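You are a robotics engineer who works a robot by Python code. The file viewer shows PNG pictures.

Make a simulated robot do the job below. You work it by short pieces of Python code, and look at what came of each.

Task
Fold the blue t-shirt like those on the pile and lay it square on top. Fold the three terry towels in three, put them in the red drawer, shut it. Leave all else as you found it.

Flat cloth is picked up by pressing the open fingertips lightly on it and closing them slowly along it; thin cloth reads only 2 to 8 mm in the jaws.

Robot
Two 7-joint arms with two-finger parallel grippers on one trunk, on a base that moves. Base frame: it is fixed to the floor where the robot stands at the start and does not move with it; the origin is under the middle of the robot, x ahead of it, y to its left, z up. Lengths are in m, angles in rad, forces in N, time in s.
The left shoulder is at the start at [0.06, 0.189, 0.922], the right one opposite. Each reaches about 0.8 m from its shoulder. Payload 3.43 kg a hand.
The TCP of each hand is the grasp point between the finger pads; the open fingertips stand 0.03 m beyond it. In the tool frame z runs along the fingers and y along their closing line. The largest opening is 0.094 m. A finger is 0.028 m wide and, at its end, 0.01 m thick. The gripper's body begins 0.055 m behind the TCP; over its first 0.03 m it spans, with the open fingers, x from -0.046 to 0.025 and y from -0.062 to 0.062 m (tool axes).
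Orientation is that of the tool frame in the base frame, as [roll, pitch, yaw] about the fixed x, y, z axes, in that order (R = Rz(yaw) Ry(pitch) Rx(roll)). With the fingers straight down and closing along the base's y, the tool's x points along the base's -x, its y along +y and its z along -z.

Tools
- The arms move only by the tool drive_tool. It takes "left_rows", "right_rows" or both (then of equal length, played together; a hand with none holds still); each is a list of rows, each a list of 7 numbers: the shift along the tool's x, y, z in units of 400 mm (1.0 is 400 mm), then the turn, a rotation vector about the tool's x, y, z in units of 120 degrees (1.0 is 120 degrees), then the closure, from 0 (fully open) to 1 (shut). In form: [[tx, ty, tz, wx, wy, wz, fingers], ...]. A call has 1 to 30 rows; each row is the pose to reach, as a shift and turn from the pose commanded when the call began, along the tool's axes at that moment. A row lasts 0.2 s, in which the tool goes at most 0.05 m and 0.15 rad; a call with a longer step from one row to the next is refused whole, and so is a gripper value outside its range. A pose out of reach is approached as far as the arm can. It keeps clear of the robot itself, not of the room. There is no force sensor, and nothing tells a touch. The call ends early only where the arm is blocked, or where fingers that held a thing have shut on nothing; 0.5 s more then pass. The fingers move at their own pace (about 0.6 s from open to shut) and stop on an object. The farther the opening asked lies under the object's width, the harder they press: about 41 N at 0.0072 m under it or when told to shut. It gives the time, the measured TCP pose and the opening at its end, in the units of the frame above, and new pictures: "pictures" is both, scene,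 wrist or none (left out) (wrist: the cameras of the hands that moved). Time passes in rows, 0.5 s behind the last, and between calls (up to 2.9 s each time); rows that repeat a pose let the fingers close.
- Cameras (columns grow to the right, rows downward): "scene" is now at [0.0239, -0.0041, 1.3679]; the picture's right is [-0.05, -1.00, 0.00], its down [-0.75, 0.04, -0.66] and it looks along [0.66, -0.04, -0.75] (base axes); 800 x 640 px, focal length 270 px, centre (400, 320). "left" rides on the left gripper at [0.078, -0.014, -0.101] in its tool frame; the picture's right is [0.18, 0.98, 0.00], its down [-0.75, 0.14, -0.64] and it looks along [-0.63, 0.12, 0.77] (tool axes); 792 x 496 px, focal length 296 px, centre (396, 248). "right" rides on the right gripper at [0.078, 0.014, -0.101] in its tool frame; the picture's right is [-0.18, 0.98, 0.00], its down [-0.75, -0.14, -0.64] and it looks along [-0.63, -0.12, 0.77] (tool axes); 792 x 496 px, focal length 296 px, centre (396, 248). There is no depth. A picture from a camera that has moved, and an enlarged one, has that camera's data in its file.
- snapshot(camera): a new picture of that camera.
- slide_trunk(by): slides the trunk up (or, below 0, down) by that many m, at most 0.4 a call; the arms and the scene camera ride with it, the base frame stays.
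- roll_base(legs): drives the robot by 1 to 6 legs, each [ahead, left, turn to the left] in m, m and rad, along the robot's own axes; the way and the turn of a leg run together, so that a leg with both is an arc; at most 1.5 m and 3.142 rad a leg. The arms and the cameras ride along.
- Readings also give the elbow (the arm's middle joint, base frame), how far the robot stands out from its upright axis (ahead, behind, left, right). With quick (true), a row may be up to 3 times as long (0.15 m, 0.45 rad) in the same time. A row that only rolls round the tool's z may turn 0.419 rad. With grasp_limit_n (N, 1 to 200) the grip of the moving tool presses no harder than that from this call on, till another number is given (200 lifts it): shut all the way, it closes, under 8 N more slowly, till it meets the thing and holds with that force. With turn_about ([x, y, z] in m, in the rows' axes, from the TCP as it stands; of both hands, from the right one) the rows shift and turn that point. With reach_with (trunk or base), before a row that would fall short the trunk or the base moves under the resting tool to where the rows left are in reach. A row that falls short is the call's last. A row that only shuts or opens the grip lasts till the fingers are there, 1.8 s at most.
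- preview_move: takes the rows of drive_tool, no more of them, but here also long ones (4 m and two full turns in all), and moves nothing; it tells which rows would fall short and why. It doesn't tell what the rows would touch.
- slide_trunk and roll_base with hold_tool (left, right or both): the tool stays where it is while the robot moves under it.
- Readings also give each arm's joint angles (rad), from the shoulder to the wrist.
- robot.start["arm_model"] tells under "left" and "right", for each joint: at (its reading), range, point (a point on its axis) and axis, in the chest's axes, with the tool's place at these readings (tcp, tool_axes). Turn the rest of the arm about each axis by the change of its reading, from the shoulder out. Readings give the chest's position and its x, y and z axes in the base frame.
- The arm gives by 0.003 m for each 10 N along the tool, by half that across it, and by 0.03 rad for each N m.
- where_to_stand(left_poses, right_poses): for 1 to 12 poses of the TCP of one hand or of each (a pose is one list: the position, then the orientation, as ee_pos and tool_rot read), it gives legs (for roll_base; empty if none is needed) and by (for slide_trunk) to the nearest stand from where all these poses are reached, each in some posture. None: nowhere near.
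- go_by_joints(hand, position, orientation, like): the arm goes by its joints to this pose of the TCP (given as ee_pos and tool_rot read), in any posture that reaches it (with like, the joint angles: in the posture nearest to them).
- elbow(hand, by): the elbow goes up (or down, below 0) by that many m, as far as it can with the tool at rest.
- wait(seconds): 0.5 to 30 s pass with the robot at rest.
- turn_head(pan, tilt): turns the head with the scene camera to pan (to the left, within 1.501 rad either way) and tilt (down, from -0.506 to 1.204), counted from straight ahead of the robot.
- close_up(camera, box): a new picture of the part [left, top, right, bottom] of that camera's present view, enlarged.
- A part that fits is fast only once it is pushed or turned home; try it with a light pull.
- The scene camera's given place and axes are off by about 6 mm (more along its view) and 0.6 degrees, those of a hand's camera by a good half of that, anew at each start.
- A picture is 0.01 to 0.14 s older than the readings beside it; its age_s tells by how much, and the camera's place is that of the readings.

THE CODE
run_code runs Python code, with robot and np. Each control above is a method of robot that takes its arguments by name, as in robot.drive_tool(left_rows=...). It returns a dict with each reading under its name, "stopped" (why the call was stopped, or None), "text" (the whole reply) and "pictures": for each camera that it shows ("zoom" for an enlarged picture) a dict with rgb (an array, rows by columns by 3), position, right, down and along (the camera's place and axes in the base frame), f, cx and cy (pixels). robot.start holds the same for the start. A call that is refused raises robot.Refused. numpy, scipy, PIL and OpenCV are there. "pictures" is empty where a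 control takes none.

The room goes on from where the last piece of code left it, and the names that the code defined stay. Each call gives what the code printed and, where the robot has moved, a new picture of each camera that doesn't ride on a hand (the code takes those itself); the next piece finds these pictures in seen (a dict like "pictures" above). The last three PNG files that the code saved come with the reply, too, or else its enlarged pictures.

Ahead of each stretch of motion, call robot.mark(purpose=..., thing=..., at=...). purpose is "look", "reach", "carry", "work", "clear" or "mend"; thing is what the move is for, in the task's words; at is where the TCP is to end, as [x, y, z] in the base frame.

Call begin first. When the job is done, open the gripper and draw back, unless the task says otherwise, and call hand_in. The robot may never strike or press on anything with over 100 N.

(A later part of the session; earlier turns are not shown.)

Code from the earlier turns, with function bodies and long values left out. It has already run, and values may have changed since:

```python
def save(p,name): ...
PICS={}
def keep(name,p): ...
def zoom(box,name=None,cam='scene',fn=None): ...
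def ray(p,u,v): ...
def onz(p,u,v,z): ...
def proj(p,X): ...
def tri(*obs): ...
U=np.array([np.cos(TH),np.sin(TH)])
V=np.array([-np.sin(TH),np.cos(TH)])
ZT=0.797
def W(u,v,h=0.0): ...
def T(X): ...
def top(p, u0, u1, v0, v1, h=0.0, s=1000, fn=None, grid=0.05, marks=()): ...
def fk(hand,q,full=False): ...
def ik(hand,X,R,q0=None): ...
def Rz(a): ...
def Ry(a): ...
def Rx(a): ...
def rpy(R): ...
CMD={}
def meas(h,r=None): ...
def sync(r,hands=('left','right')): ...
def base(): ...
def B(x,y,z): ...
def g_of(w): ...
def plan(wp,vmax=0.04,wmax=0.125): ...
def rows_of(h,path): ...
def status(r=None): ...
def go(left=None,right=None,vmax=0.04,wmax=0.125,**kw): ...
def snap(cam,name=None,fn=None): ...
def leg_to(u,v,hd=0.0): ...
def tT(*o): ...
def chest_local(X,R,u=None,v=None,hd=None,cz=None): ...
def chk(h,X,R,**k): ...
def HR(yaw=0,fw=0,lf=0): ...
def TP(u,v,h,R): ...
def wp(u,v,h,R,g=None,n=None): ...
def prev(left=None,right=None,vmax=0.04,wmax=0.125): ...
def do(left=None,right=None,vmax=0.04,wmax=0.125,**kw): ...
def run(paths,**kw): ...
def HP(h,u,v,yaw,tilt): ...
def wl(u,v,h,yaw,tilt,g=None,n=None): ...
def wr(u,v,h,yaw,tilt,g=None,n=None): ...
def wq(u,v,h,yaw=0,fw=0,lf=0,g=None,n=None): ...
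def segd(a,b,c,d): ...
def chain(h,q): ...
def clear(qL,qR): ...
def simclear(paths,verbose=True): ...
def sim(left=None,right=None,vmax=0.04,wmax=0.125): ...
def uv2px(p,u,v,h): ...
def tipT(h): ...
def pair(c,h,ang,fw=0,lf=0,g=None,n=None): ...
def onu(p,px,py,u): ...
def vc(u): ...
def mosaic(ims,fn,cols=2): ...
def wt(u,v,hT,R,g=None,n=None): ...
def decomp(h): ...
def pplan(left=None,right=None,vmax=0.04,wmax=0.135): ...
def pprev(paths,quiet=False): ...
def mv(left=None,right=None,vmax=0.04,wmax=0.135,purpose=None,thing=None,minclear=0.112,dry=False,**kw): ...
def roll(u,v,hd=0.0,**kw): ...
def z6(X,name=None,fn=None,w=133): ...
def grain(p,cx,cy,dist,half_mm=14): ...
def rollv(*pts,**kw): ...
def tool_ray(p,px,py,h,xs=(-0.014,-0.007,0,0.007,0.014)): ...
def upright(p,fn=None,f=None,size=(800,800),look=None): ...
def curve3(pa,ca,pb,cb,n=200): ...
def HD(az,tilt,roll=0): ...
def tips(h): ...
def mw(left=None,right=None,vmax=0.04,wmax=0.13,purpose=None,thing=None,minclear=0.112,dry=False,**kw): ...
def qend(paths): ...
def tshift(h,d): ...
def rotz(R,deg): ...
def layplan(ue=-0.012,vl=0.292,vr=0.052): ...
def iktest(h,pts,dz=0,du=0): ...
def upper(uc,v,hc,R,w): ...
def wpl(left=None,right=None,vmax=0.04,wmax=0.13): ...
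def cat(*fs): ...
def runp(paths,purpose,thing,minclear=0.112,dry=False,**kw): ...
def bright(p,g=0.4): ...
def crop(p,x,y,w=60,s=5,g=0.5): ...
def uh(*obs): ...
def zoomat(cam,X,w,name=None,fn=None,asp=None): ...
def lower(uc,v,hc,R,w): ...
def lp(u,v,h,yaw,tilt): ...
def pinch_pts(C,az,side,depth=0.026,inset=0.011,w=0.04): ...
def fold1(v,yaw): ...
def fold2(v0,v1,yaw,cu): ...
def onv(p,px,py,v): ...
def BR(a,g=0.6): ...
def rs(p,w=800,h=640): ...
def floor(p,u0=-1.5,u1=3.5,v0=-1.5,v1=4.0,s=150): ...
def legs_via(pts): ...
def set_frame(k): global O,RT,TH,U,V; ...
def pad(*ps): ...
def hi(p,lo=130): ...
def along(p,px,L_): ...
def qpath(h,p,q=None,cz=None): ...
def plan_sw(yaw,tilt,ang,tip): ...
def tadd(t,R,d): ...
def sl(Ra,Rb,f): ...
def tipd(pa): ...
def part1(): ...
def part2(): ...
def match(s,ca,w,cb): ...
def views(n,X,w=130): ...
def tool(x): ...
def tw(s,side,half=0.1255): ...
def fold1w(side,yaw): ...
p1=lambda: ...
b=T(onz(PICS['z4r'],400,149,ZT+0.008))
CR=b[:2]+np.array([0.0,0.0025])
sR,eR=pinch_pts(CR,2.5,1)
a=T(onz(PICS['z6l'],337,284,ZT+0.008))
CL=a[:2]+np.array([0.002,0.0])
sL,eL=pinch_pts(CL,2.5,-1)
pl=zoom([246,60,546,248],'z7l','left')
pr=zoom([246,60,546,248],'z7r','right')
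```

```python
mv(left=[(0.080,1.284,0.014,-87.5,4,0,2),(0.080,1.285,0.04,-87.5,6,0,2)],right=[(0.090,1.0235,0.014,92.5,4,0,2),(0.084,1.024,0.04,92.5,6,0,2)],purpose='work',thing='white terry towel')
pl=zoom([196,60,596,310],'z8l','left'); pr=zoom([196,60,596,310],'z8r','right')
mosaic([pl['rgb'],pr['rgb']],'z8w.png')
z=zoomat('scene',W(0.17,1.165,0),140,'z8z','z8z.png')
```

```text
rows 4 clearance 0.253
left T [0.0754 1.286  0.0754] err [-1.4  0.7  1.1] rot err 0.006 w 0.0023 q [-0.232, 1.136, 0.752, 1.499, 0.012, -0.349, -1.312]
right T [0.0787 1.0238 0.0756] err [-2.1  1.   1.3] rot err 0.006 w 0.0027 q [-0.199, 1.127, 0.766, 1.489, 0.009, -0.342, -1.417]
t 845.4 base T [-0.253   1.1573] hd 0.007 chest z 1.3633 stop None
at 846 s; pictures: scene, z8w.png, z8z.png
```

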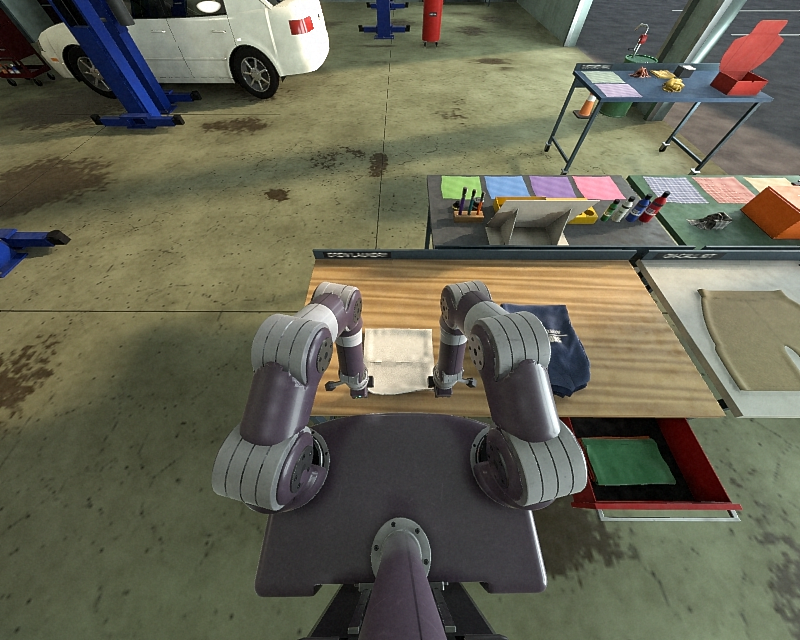

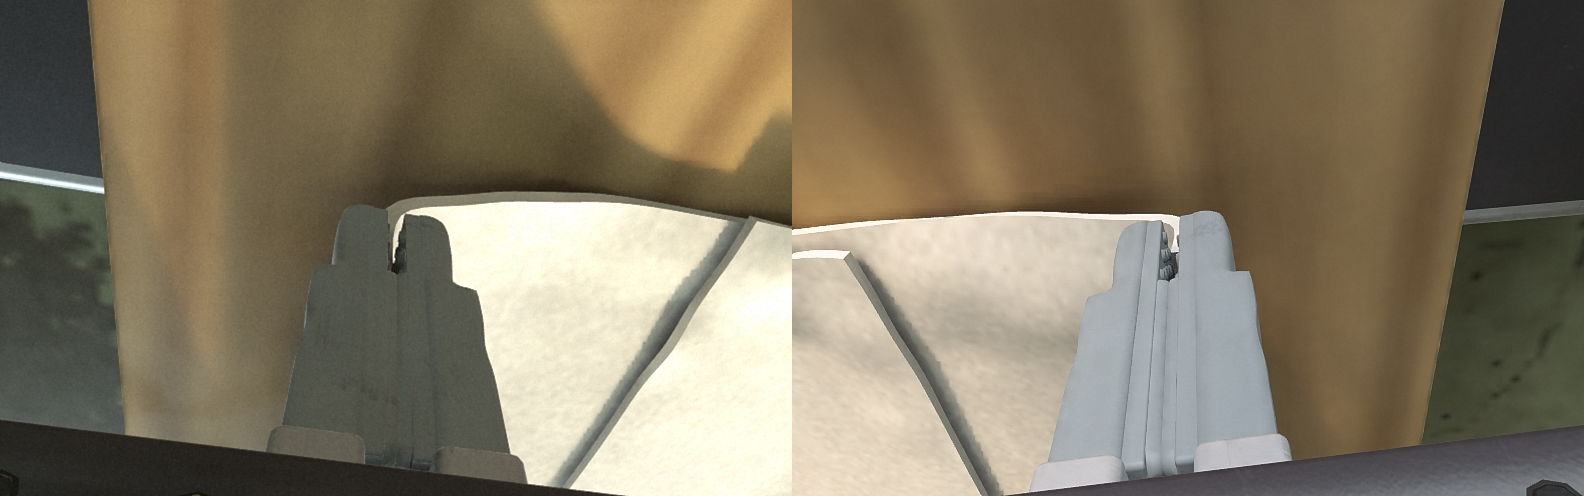

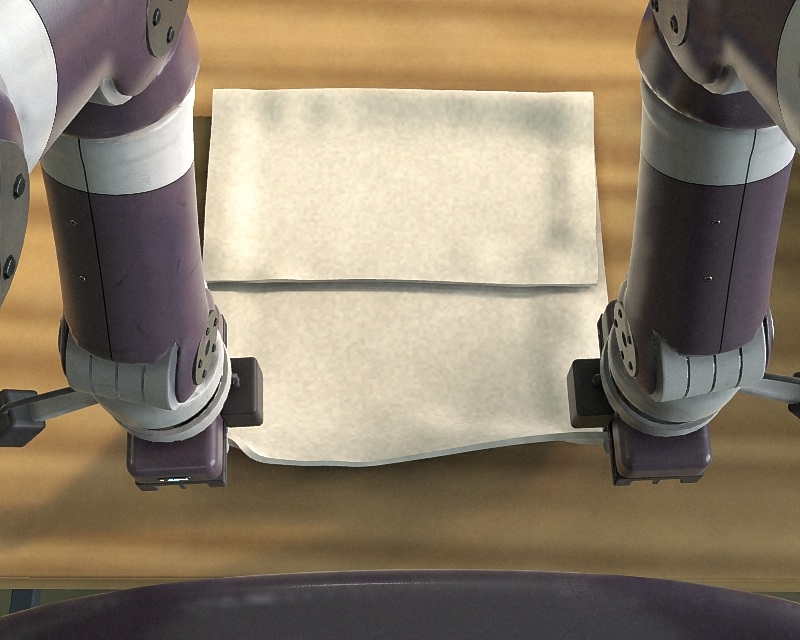

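```python
status()
```

```text
left T [0.0754 1.286  0.0754] err [-1.4  0.7  1.1] rot err 0.006 w 0.0023 q [-0.232, 1.136, 0.752, 1.499, 0.012, -0.349, -1.312]
right T [0.0787 1.0238 0.0756] err [-2.1  1.   1.3] rot err 0.006 w 0.0027 q [-0.199, 1.127, 0.766, 1.489, 0.009, -0.342, -1.417]
t 845.4 base T [-0.253   1.1573] hd 0.007 chest z 1.3633 stop None
at 846 s; pictures: none, as the robot has not moved
```

```python
p=zoomat('scene',W(0.2,1.16,0.0),260,'z9z','z9z.png')
top(p,0.0,0.45,0.93,1.40,0.012,1800,'z9t.png')
snap('scene','z9','z9.png')
```

```text
at 846 s; pictures: z9z.png, z9t.png, z9.png
```

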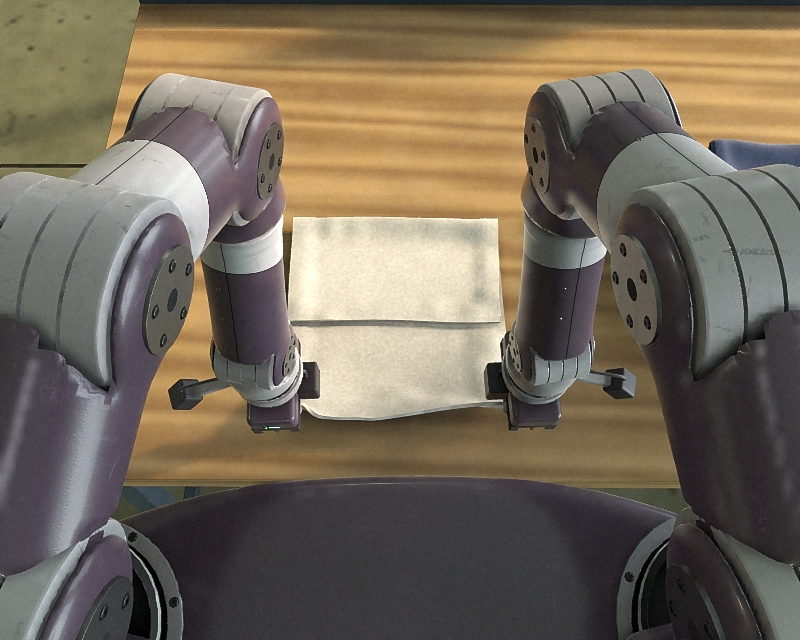

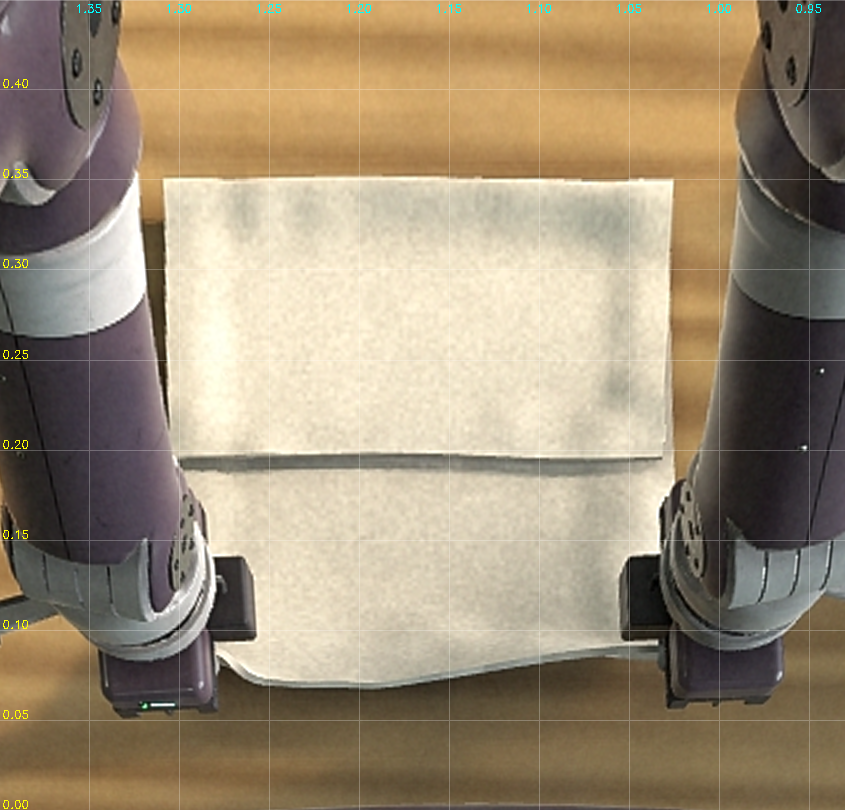

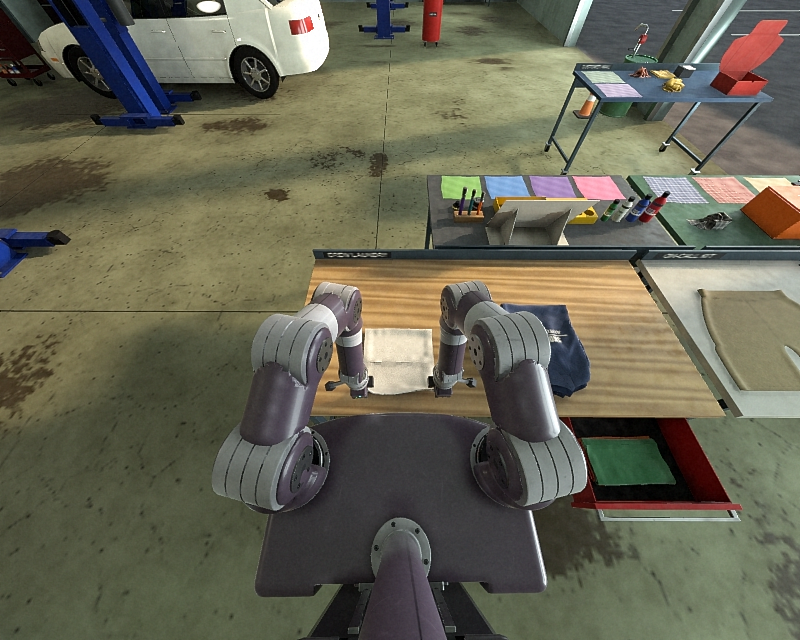

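```python
def fold2b(v0,v1,yaw,cu,rs=(0.121,0.120,0.119,0.118,0.117,0.116)):
    out=[]
    for (a,t),r in zip(((155,9),(125,11),(90,13),(60,15),(32,18),(9,20)),rs):
        f=(180-a)/171
        out.append((cu+r*np.cos(np.radians(a)),v0+(v1-v0)*f,0.014+r*np.sin(np.radians(a)),yaw,t,None))
    return out
Lw=fold2b(1.285,1.290,-87.5,0.198); Rw=fold2b(1.024,1.030,92.5,0.198)
print(np.round([w[:5] for w in Lw],3))
print(mv(left=Lw,right=Rw,dry=True))
pp=pplan(Lw,Rw)
for h in pp: print(h,qpath(h,pp[h]))
views('z9v',(0.1,1.16,0.02),200)
```

```text
[[  0.088   1.286   0.065 -87.5     9.   ]
 [  0.129   1.287   0.112 -87.5    11.   ]
 [  0.198   1.288   0.133 -87.5    13.   ]
 [  0.257   1.289   0.116 -87.5    15.   ]
 [  0.297   1.289   0.076 -87.5    18.   ]
 [  0.313   1.29    0.032 -87.5    20.   ]]
rows 11 clearance 0.258
True
left (np.float64(0.0), array([-0.12,  1.52,  0.33,  0.92,  0.03,  0.02, -1.45]), 0.14)
right (np.float64(0.0), array([-0.11,  1.51,  0.35,  0.92,  0.01,  0.01, -1.51]), 0.12)
at 846 s; pictures: scene, z9vz.png, z9vw.png
```

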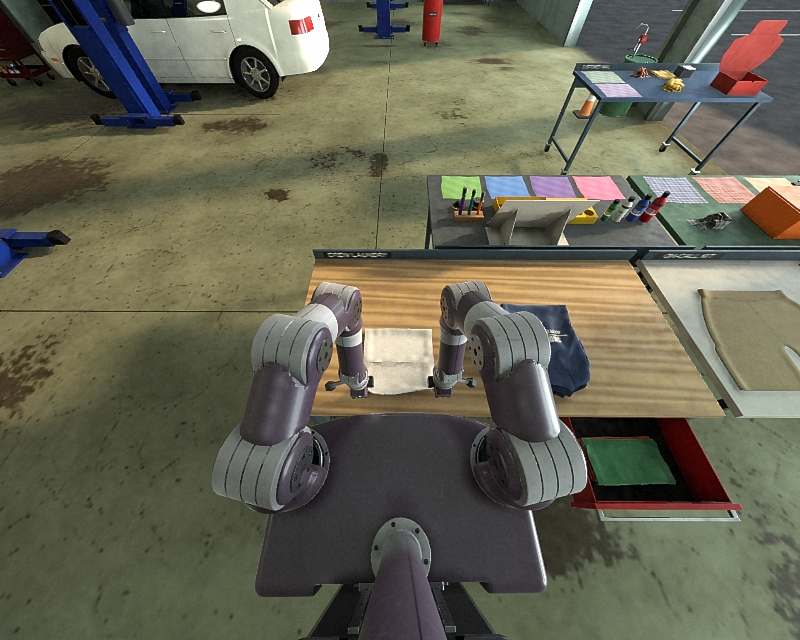

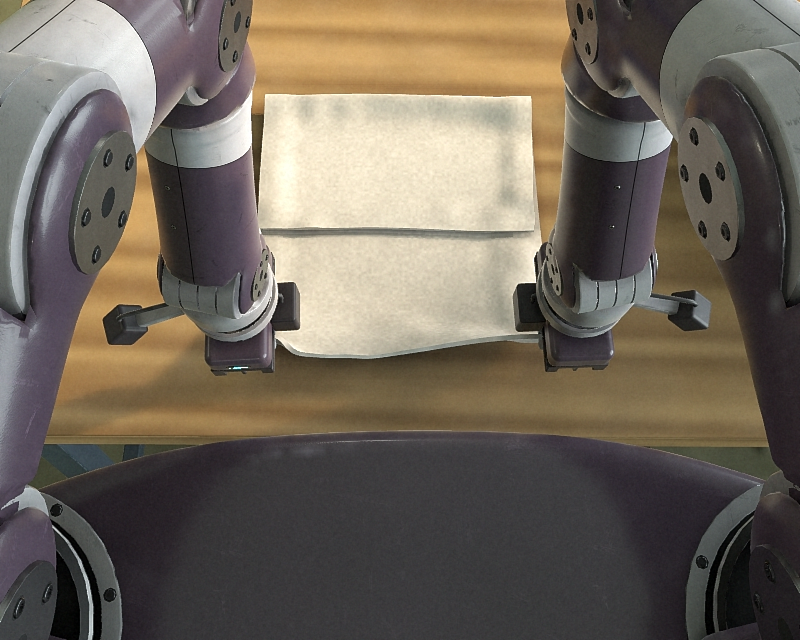

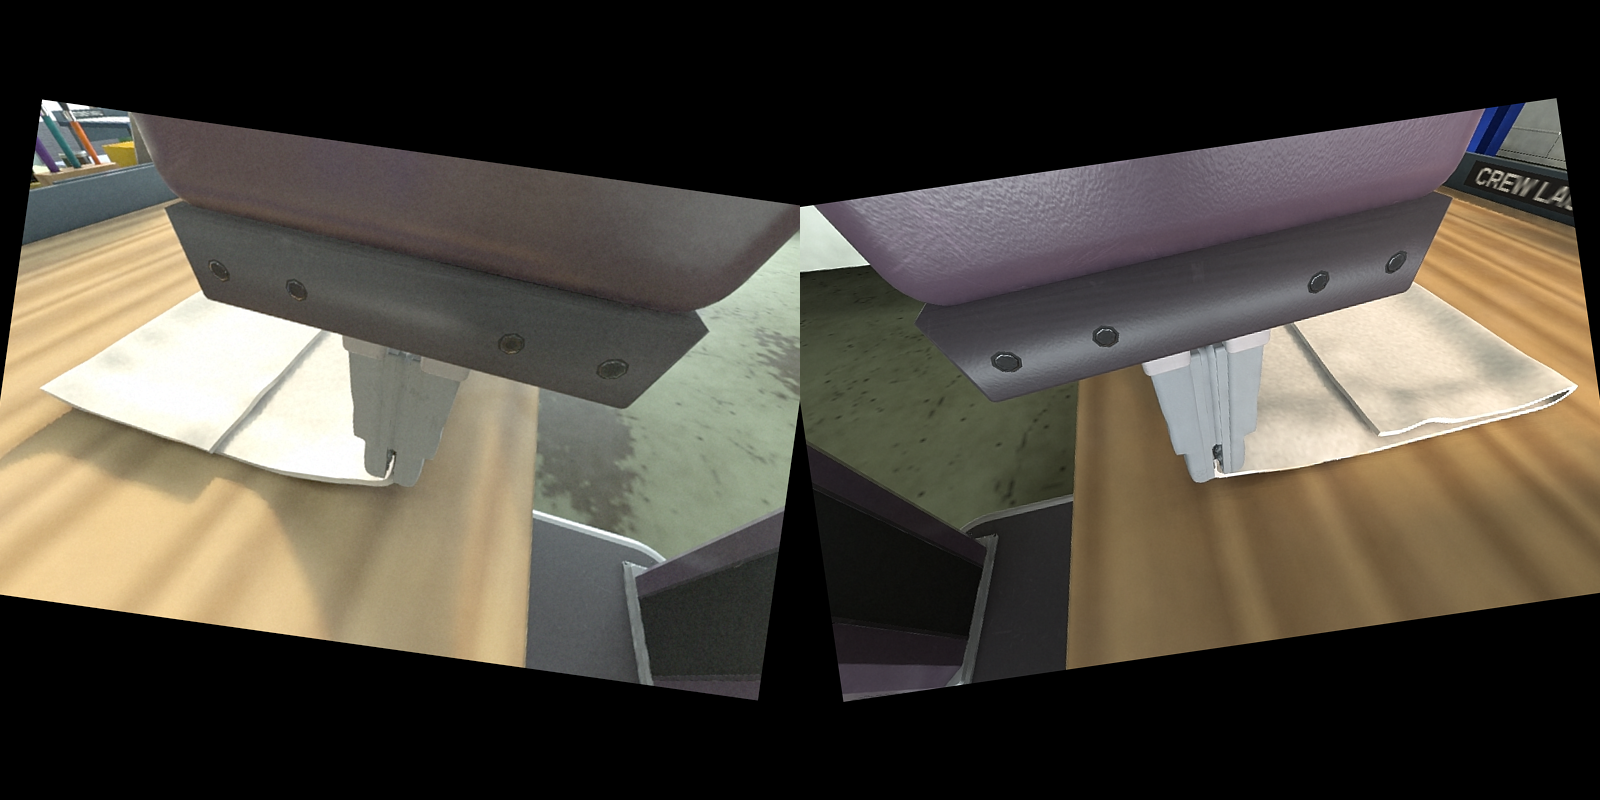

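```python
r=mv(left=Lw,right=Rw,vmax=0.03,purpose='work',thing='white terry towel')
status()
views('a1',(0.25,1.16,0.02),200)
top(PICS['a1z'],0.1,0.45,0.95,1.38,0.018,1800,'a1t.png')
```

```text
rows 14 clearance 0.258
left T [0.3006 1.2909 0.0649] err [-1.8  0.2  0.1] rot err 0.004 w 0.0023 q [-0.12, 1.492, 0.346, 0.979, 0.094, -0.03, -1.51]
right T [0.3005 1.0283 0.0655] err [-1.9  0.   0.7] rot err 0.003 w 0.0027 q [-0.115, 1.463, 0.407, 0.937, 0.01, -0.014, -1.504]
t 848.9 base T [-0.253   1.1573] hd 0.007 chest z 1.3634 stop None
left T [0.3006 1.2909 0.0649] err [-1.8  0.2  0.1] rot err 0.004 w 0.0023 q [-0.12, 1.492, 0.346, 0.979, 0.094, -0.03, -1.51]
right T [0.3005 1.0283 0.0655] err [-1.9  0.   0.7] rot err 0.003 w 0.0027 q [-0.115, 1.463, 0.407, 0.937, 0.01, -0.014, -1.504]
t 848.9 base T [-0.253   1.1573] hd 0.007 chest z 1.3634 stop None
at 850 s; pictures: scene, a1z.png, a1w.png, a1t.png
```

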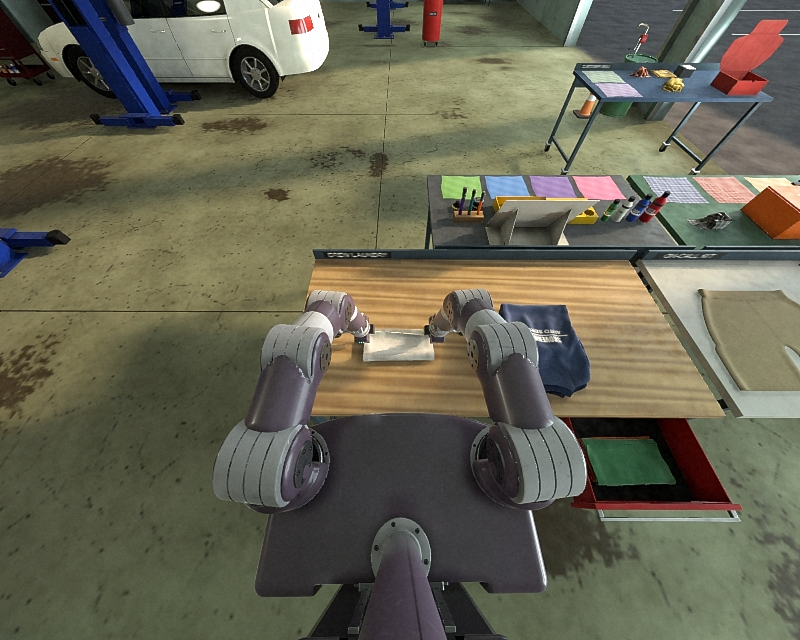

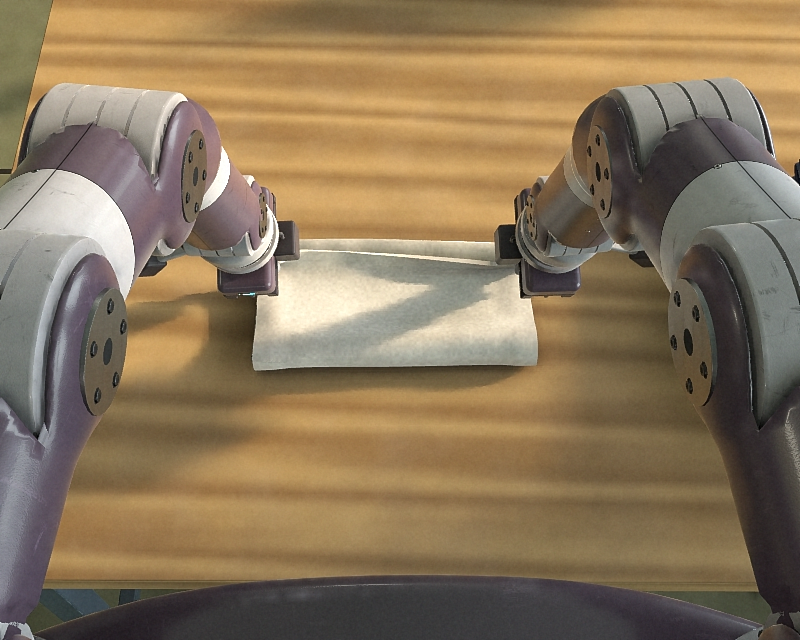

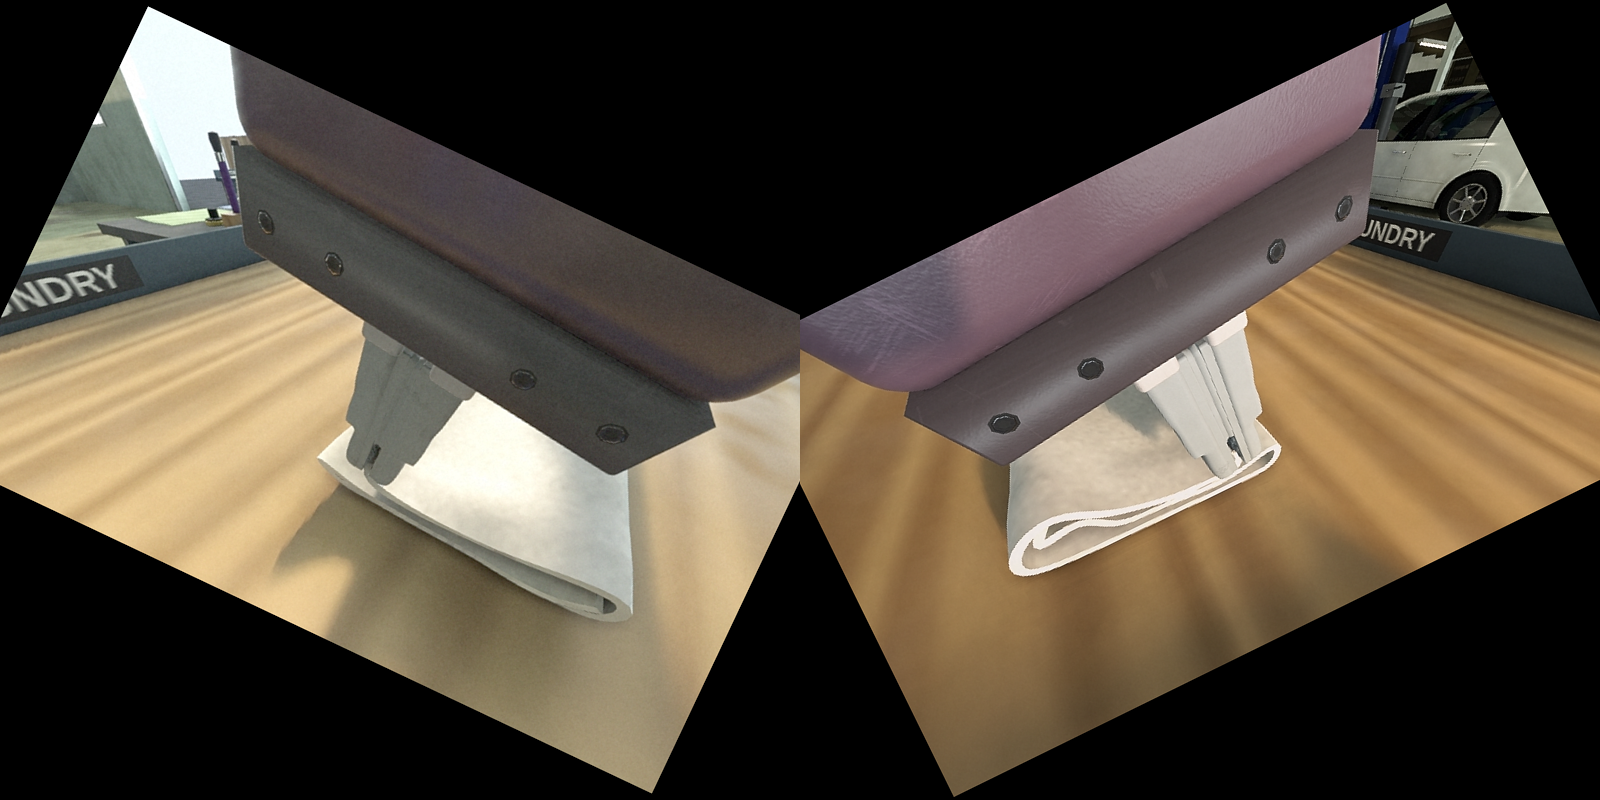

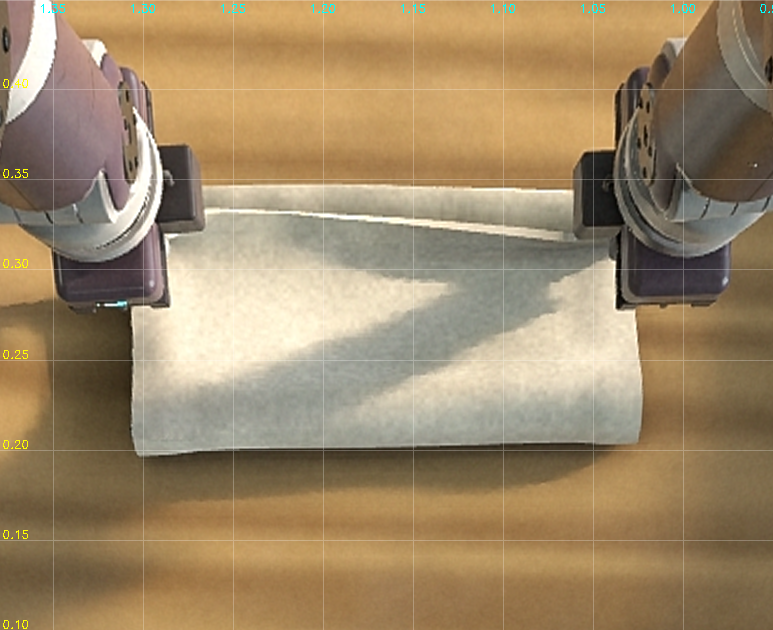

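```python
pl=zoomat('left',W(0.26,1.30,0.012),330,'a1lz'); pr=zoomat('right',W(0.26,1.025,0.012),330,'a1rz')
mosaic([upright(pl)['rgb'],upright(pr)['rgb']],'a1s.png')
```

```text
at 850 s; pictures: a1s.png
```

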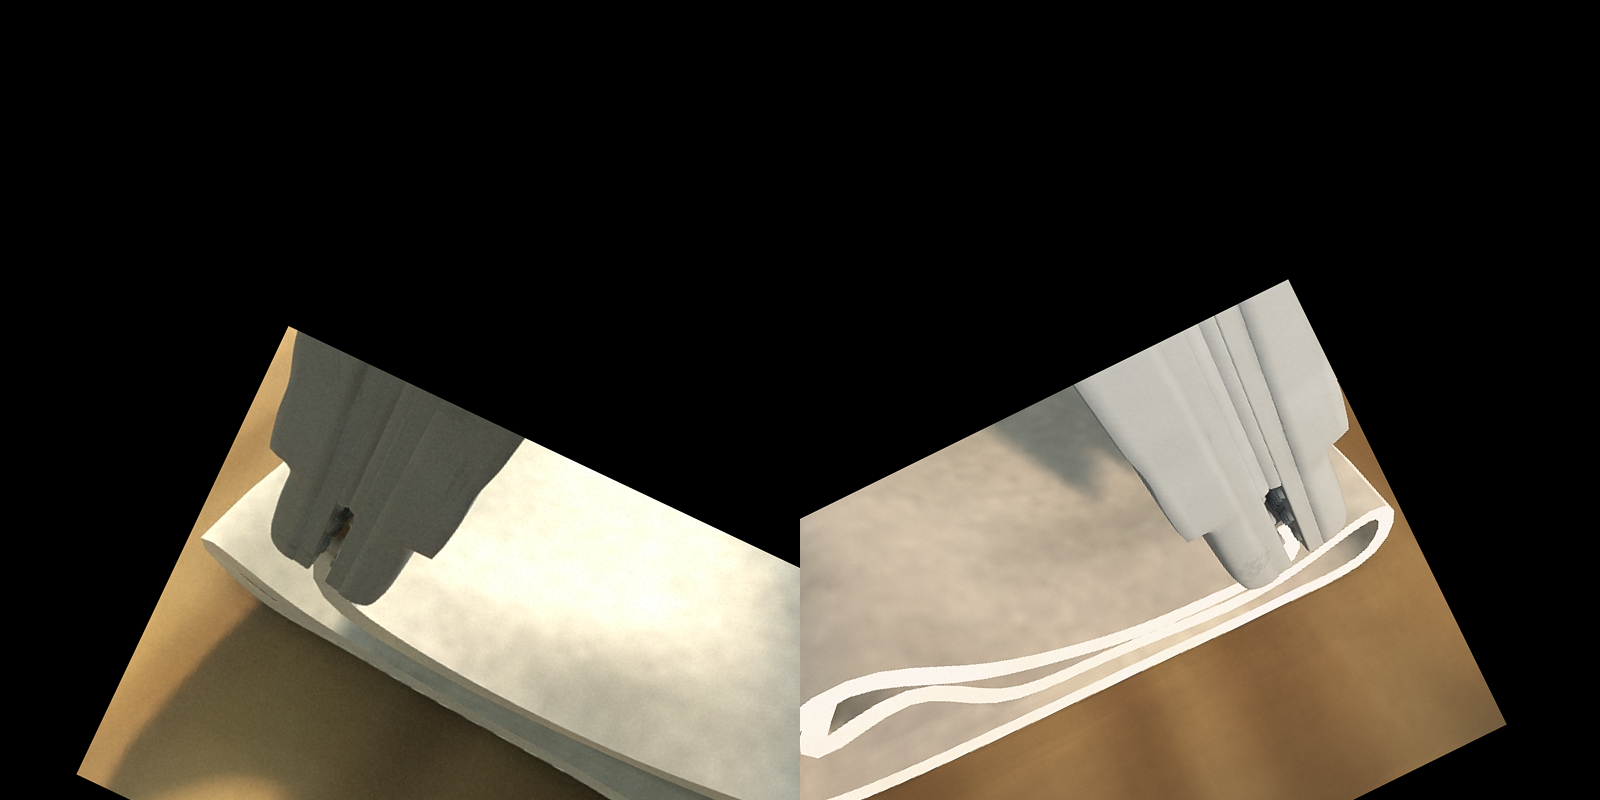

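```python
r=mv(left=[(0.313,1.290,0.026,-87.5,20,None,1),(0.313,1.290,0.026,-87.5,20,0.028,3),(0.306,1.287,0.055,-88,17,0.03,2),(0.285,1.262,0.066,-90,10,0.05,2)],
     right=[(0.311,1.031,0.026,92.5,20,None,1),(0.311,1.031,0.026,92.5,20,0.028,3),(0.306,1.034,0.055,92,17,0.03,2),(0.285,1.068,0.066,90,10,0.05,2)],
     purpose='clear',thing='white terry towel')
views('a2',(0.25,1.16,0.02),200)
top(PICS['a2z'],0.1,0.45,0.95,1.38,0.018,1800,'a2t.png')
```

```text
rows 8 clearance 0.196
left T [0.2781 1.2624 0.1007] err [-1.8 -0.1  0.7] rot err 0.008 w 0.0498 q [-0.187, 1.312, 0.499, 0.923, -0.03, 0.223, -1.361]
right T [0.2787 1.067  0.1003] err [-1.1  0.4  0.3] rot err 0.007 w 0.0502 q [-0.204, 1.363, 0.379, 1.011, -0.026, 0.215, -1.339]
t 852.2 base T [-0.253   1.1573] hd 0.007 chest z 1.3664 stop None
at 852 s; pictures: scene, a2z.png, a2w.png, a2t.png
```

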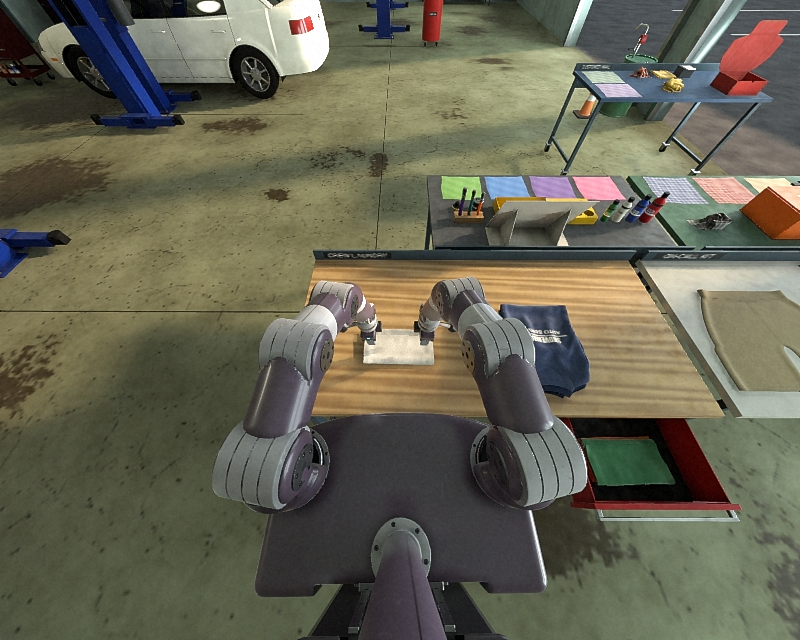

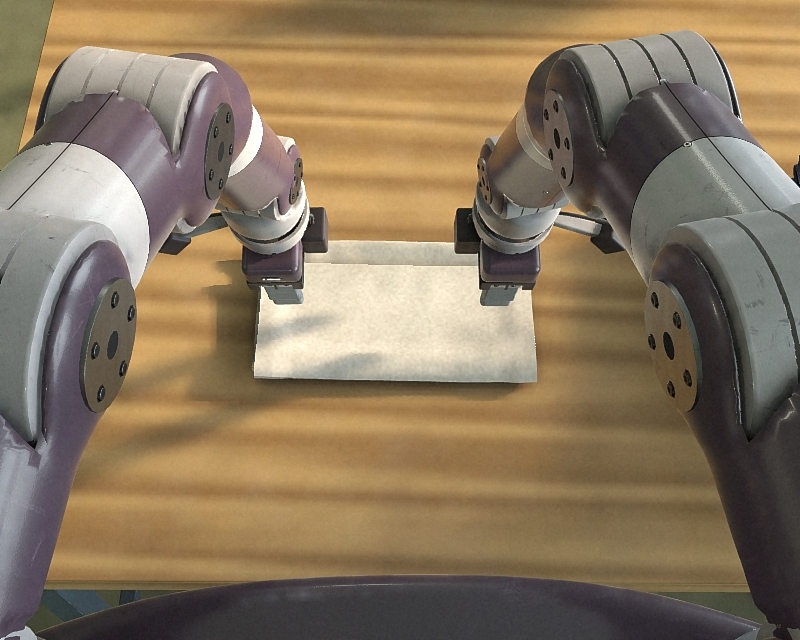

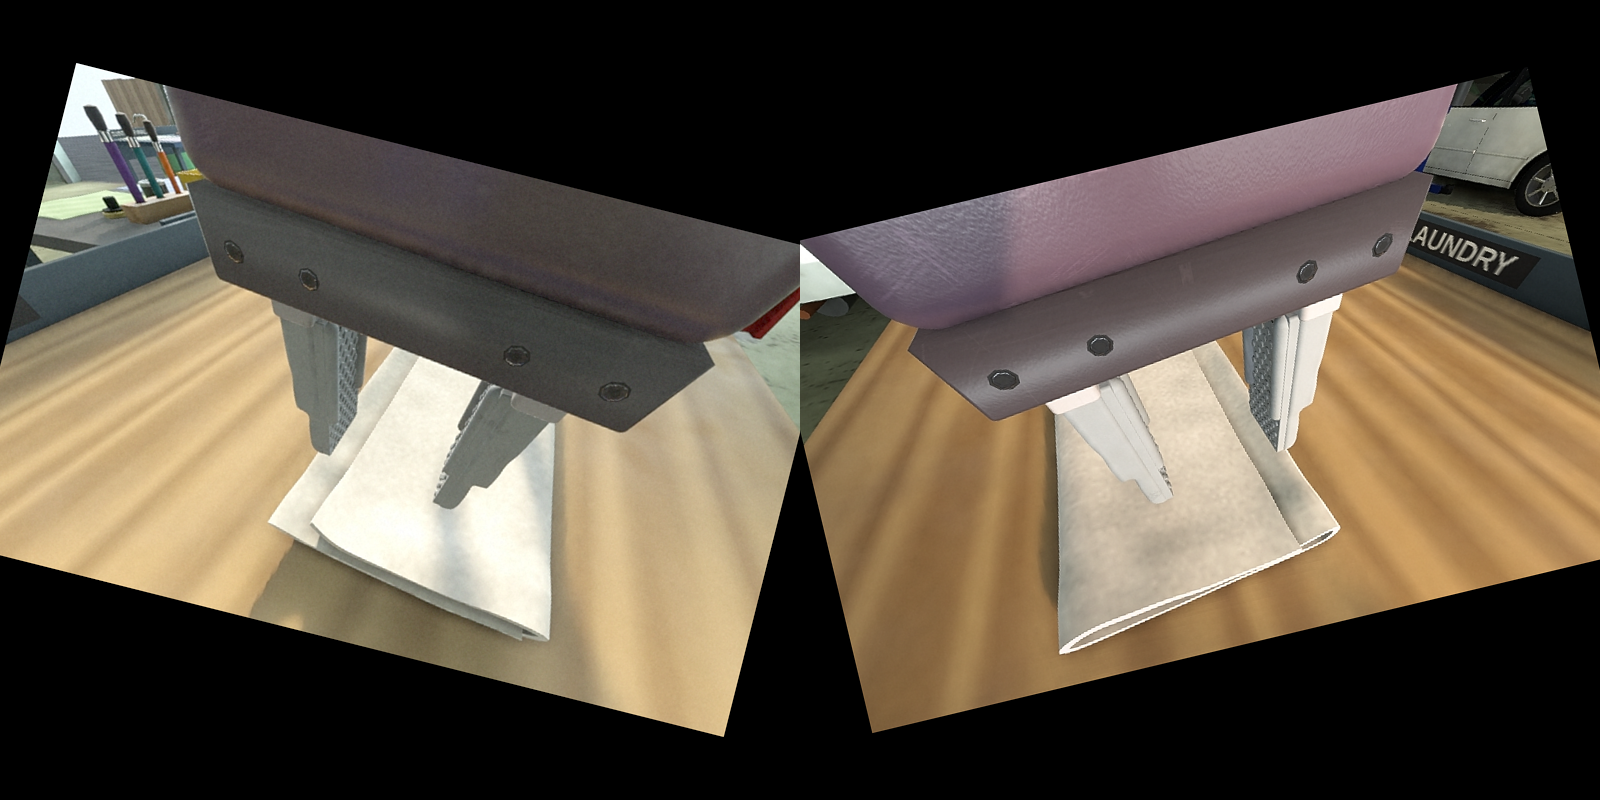

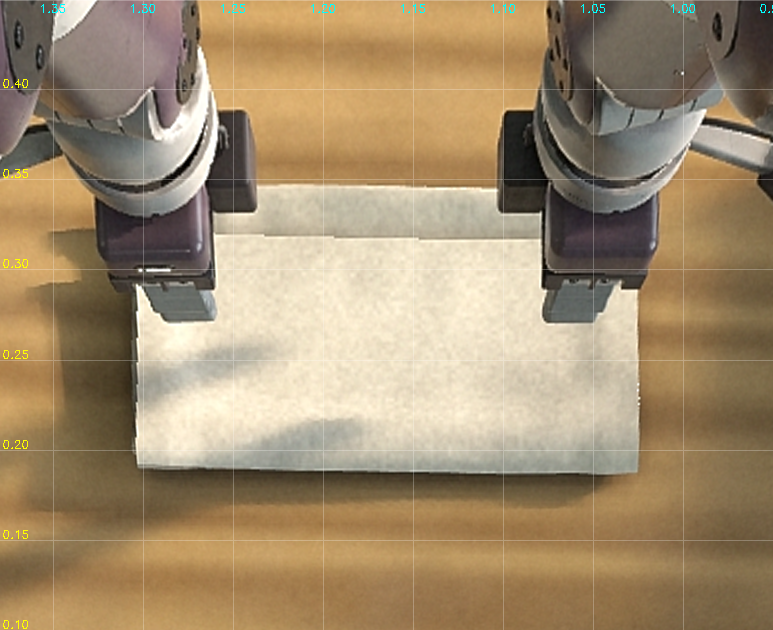

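```python
vc=1.165
RL=HD(-3,78,-90); RR=HD(0,78,90)
def shiftp(p,du,dv=0):
    d=np.r_[du*U+dv*V,0]; return [(a[0]+d,a[1],a[2]) for a in p]
def seg(h,A,B_,n=8):
    return [(A[0]+(B_[0]-A[0])*f,sl(A[1],B_[1],f),0) for f in np.linspace(0,1,n+1)[1:]]
def pose(u,v,h,R): return (TP(u,v,h,R),R)
for cz in (1.366,1.30,1.24):
  for bu in (-0.479,-0.525):
    du=-0.253-bu
    for h,v,yaw,Rs,ro in (('left',vc+0.085,-90,RL,-90),('right',vc-0.085,90,RR,90)):
        P=[CMD[h],pose(0.27,v,0.009,HP(h,0.27,v,yaw,0)),pose(0.045+du,v,0.04,HP(h,0.045+du,v,yaw,3)),pose(-0.05+du,v,0.068,HP(h,-0.05+du,v,yaw,48)),pose(-0.072+du,v,0.035,HD(-3,66,ro)),pose(-0.068+du,v,0.008,Rs),pose(-0.007+du,v,0.0,Rs)]
        path=sum([seg(h,P[i],P[i+1]) for i in range(len(P)-1)],[])
        print(cz,bu,h,qpath(h,path,cz=cz))
```

```text
1.366 -0.479 left (np.float64(0.0), array([-0.44,  2.15,  0.61,  0.36,  0.38, -1.33, -1.58]), 0.26)
1.366 -0.479 right (np.float64(0.0), array([-0.54,  2.21,  0.32,  0.66,  0.54, -1.4 , -1.55]), 0.26)
1.366 -0.525 left (np.float64(0.0), array([-0.36,  2.24,  0.34,  0.44,  0.31, -1.25, -1.61]), 0.32)
1.366 -0.525 right (np.float64(0.0), array([-0.45,  2.27,  0.26,  0.47,  0.47, -1.24, -1.63]), 0.32)
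1.3 -0.479 left (np.float64(0.0), array([-0.44,  1.7 ,  0.95,  0.6 ,  0.37, -1.47, -1.53]), 0.25)
1.3 -0.479 right (np.float64(0.0), array([-0.54,  1.72,  0.88,  0.65,  0.54, -1.46, -1.51]), 0.29)
1.3 -0.525 left (np.float64(0.0), array([-0.36,  1.78,  0.7 ,  0.73,  0.3 , -1.41, -1.55]), 0.25)
1.3 -0.525 right (np.float64(0.0), array([-0.45,  1.81,  0.59,  0.81,  0.45, -1.42, -1.54]), 0.26)
1.24 -0.479 left (np.float64(0.0), array([-0.44,  1.4 ,  1.06,  0.9 ,  0.37, -1.57, -1.49]), 0.23)
1.24 -0.479 right (np.float64(0.0), array([-0.54,  1.44,  0.96,  0.97,  0.54, -1.55, -1.45]), 0.27)
1.24 -0.525 left (np.float64(0.0), array([-0.36,  1.39,  1.08,  0.73,  0.3 , -1.42, -1.55]), 0.27)
1.24 -0.525 right (np.float64(0.0), array([-0.45,  1.54,  0.67,  1.1 ,  0.44, -1.52, -1.5 ]), 0.25)
at 852 s; pictures: none, as the robot has not moved
```

```python
r=mv(left=[(0.265,vc+0.085,0.03,-90,1,0.05),(0.264,vc+0.085,0.007,-90,0,0.05,3)],right=[(0.263,vc-0.085,0.03,90,1,0.05),(0.262,vc-0.085,0.009,90,0,0.05,3)],purpose='reach',thing='white terry towel')
views('a3',(0.25,1.16,0.02),200)
pl=zoomat('left',W(0.262,vc+0.09,0.01),260,'a3lz'); pr=zoomat('right',W(0.262,vc-0.09,0.01),260,'a3rz')
mosaic([upright(pl,size=(800,520))['rgb'],upright(pr,size=(800,520))['rgb']],'a3s.png')
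```

```text
rows 5 clearance 0.17
left T [0.2623 1.2497 0.0432] err [-1.7  0.1  1.7] rot err 0.004 w 0.0498 q [-0.216, 1.67, 0.281, 0.648, -0.002, 0.538, -1.356]
right T [0.2602 1.08   0.0452] err [-1.8  0.5  1.7] rot err 0.003 w 0.0502 q [-0.236, 1.681, 0.209, 0.735, 0.007, 0.513, -1.339]
t 853.7 base T [-0.253   1.1573] hd 0.007 chest z 1.3666 stop None
at 854 s; pictures: scene, a3z.png, a3w.png, a3s.png
```

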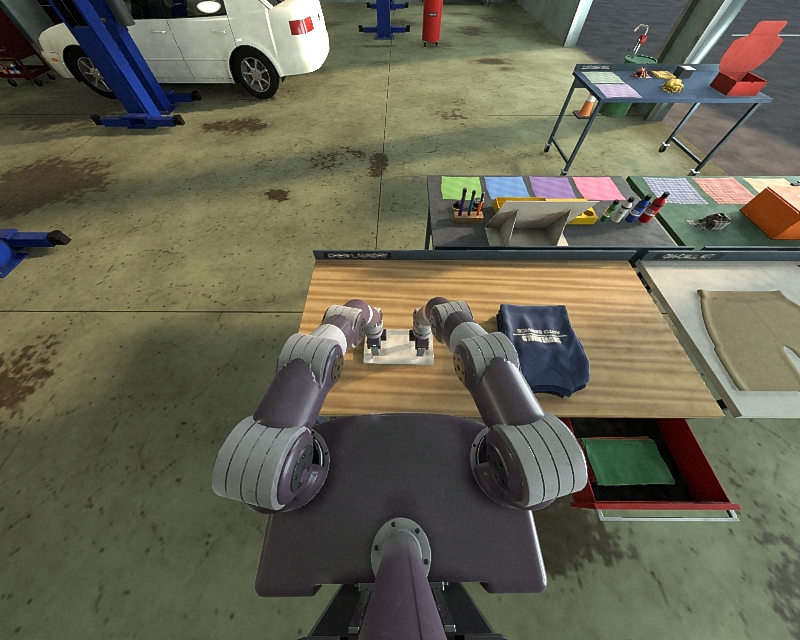

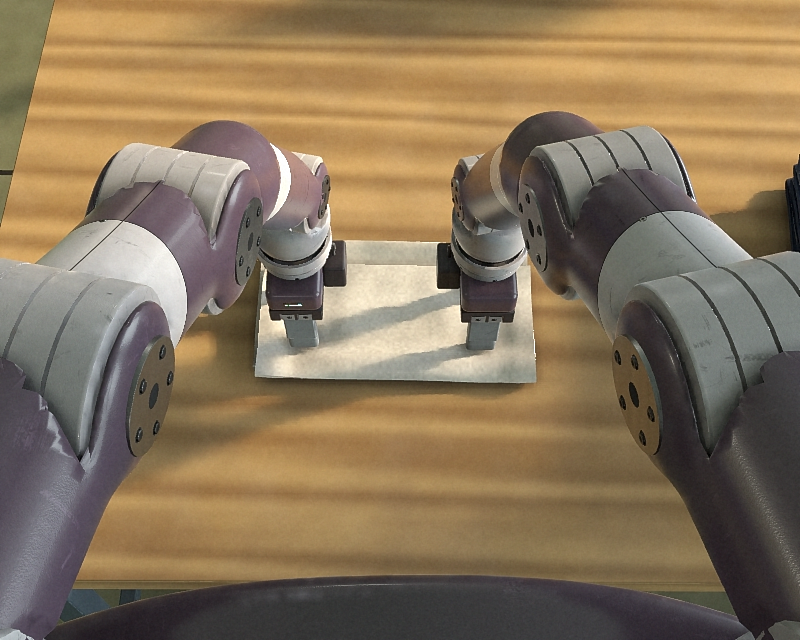

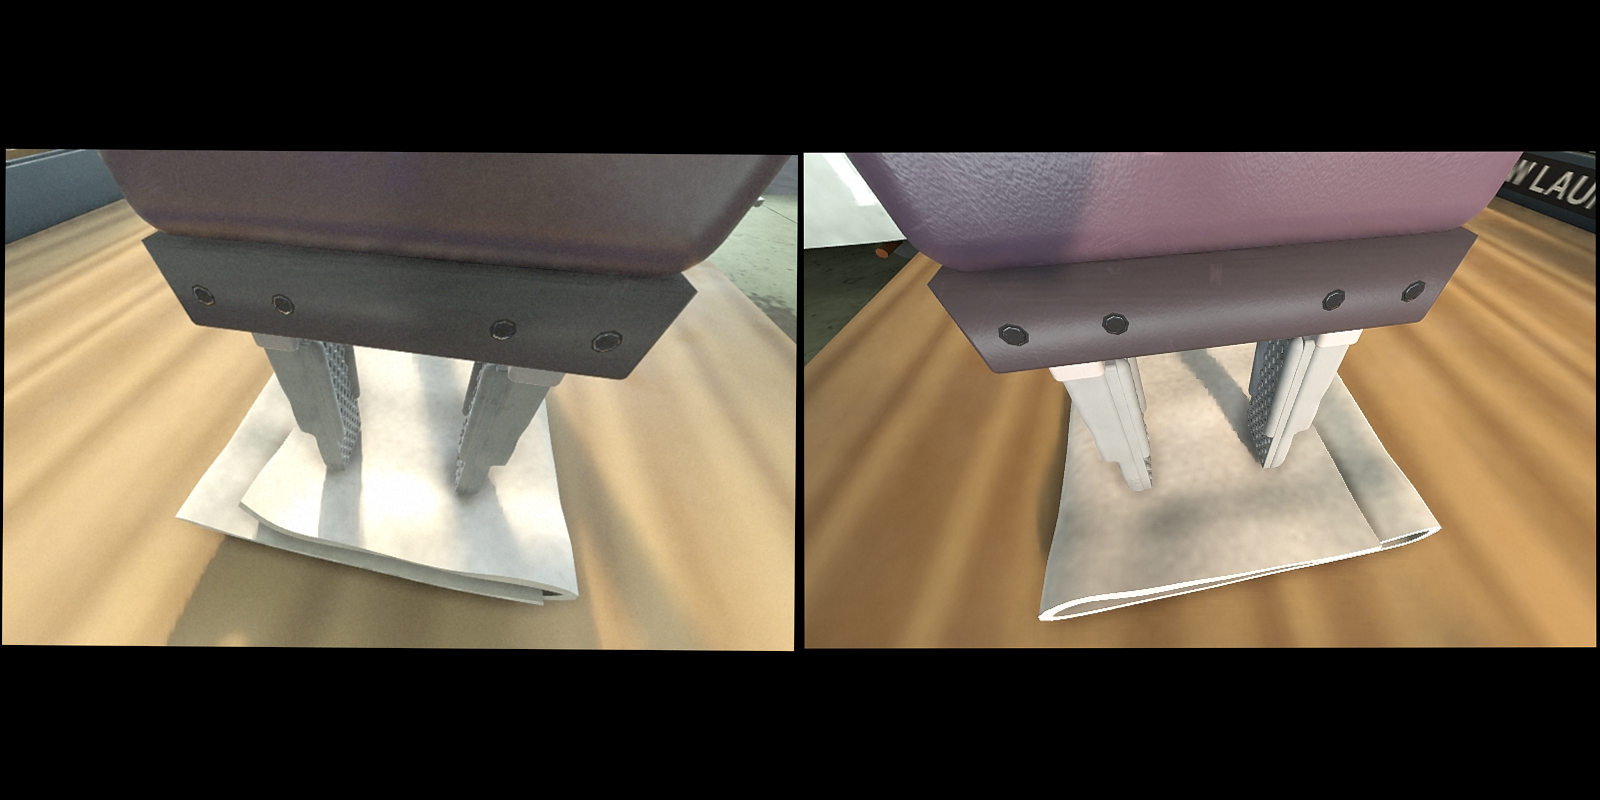

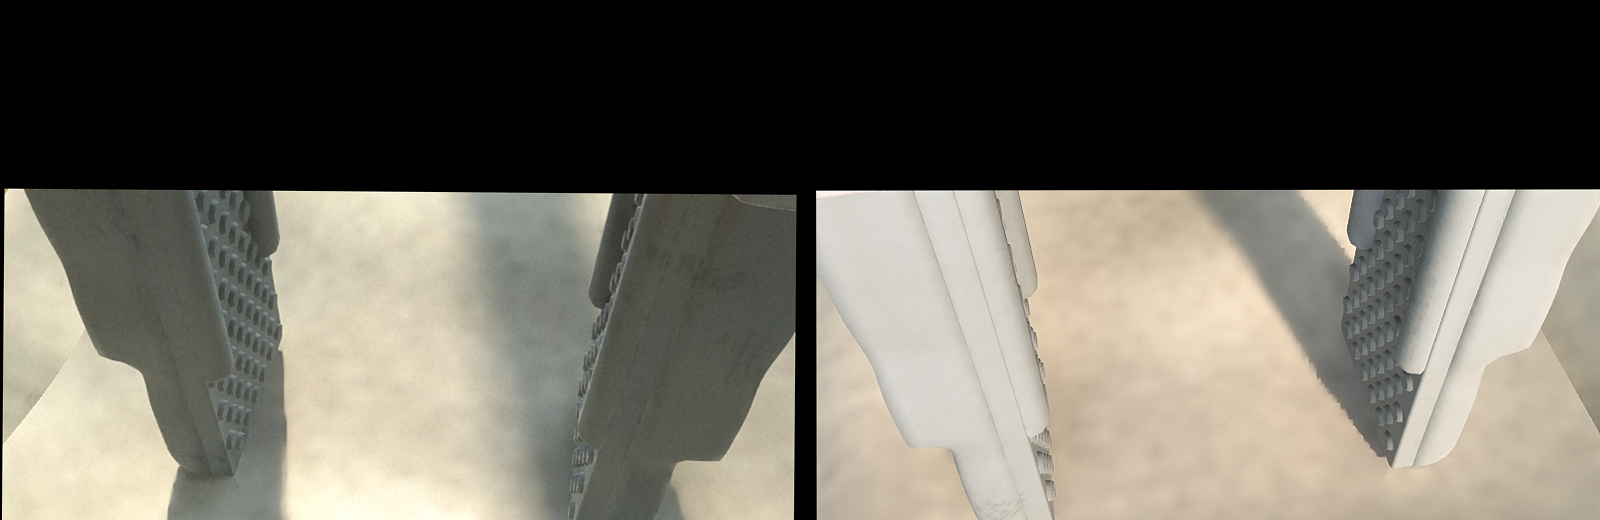

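```python
robot.mark(purpose='carry',thing='white terry towel',at=[float(x) for x in W(0.036,vc+0.085,0.043)])
b=T(np.r_[base()[:2],ZT]); r=roll(b[0]-0.08,b[1],0.007)
views('a4',(0.18,1.16,0.02),200)
top(PICS['a4z'],0.0,0.35,0.95,1.38,0.014,1800,'a4t.png')
```

```text
left T [0.1838 1.2494 0.0428] err [0. 0. 0.] rot err 0.000 w 0.0498 q [-0.216, 1.67, 0.281, 0.646, 0.0, 0.539, -1.358]
right T [0.1807 1.0798 0.0447] err [0. 0. 0.] rot err 0.000 w 0.0502 q [-0.236, 1.682, 0.209, 0.735, 0.009, 0.515, -1.339]
t 857.0 base T [-0.3302  1.159 ] hd 0.001 chest z 1.3666 stop None
at 857 s; pictures: scene, a4z.png, a4w.png, a4t.png
```

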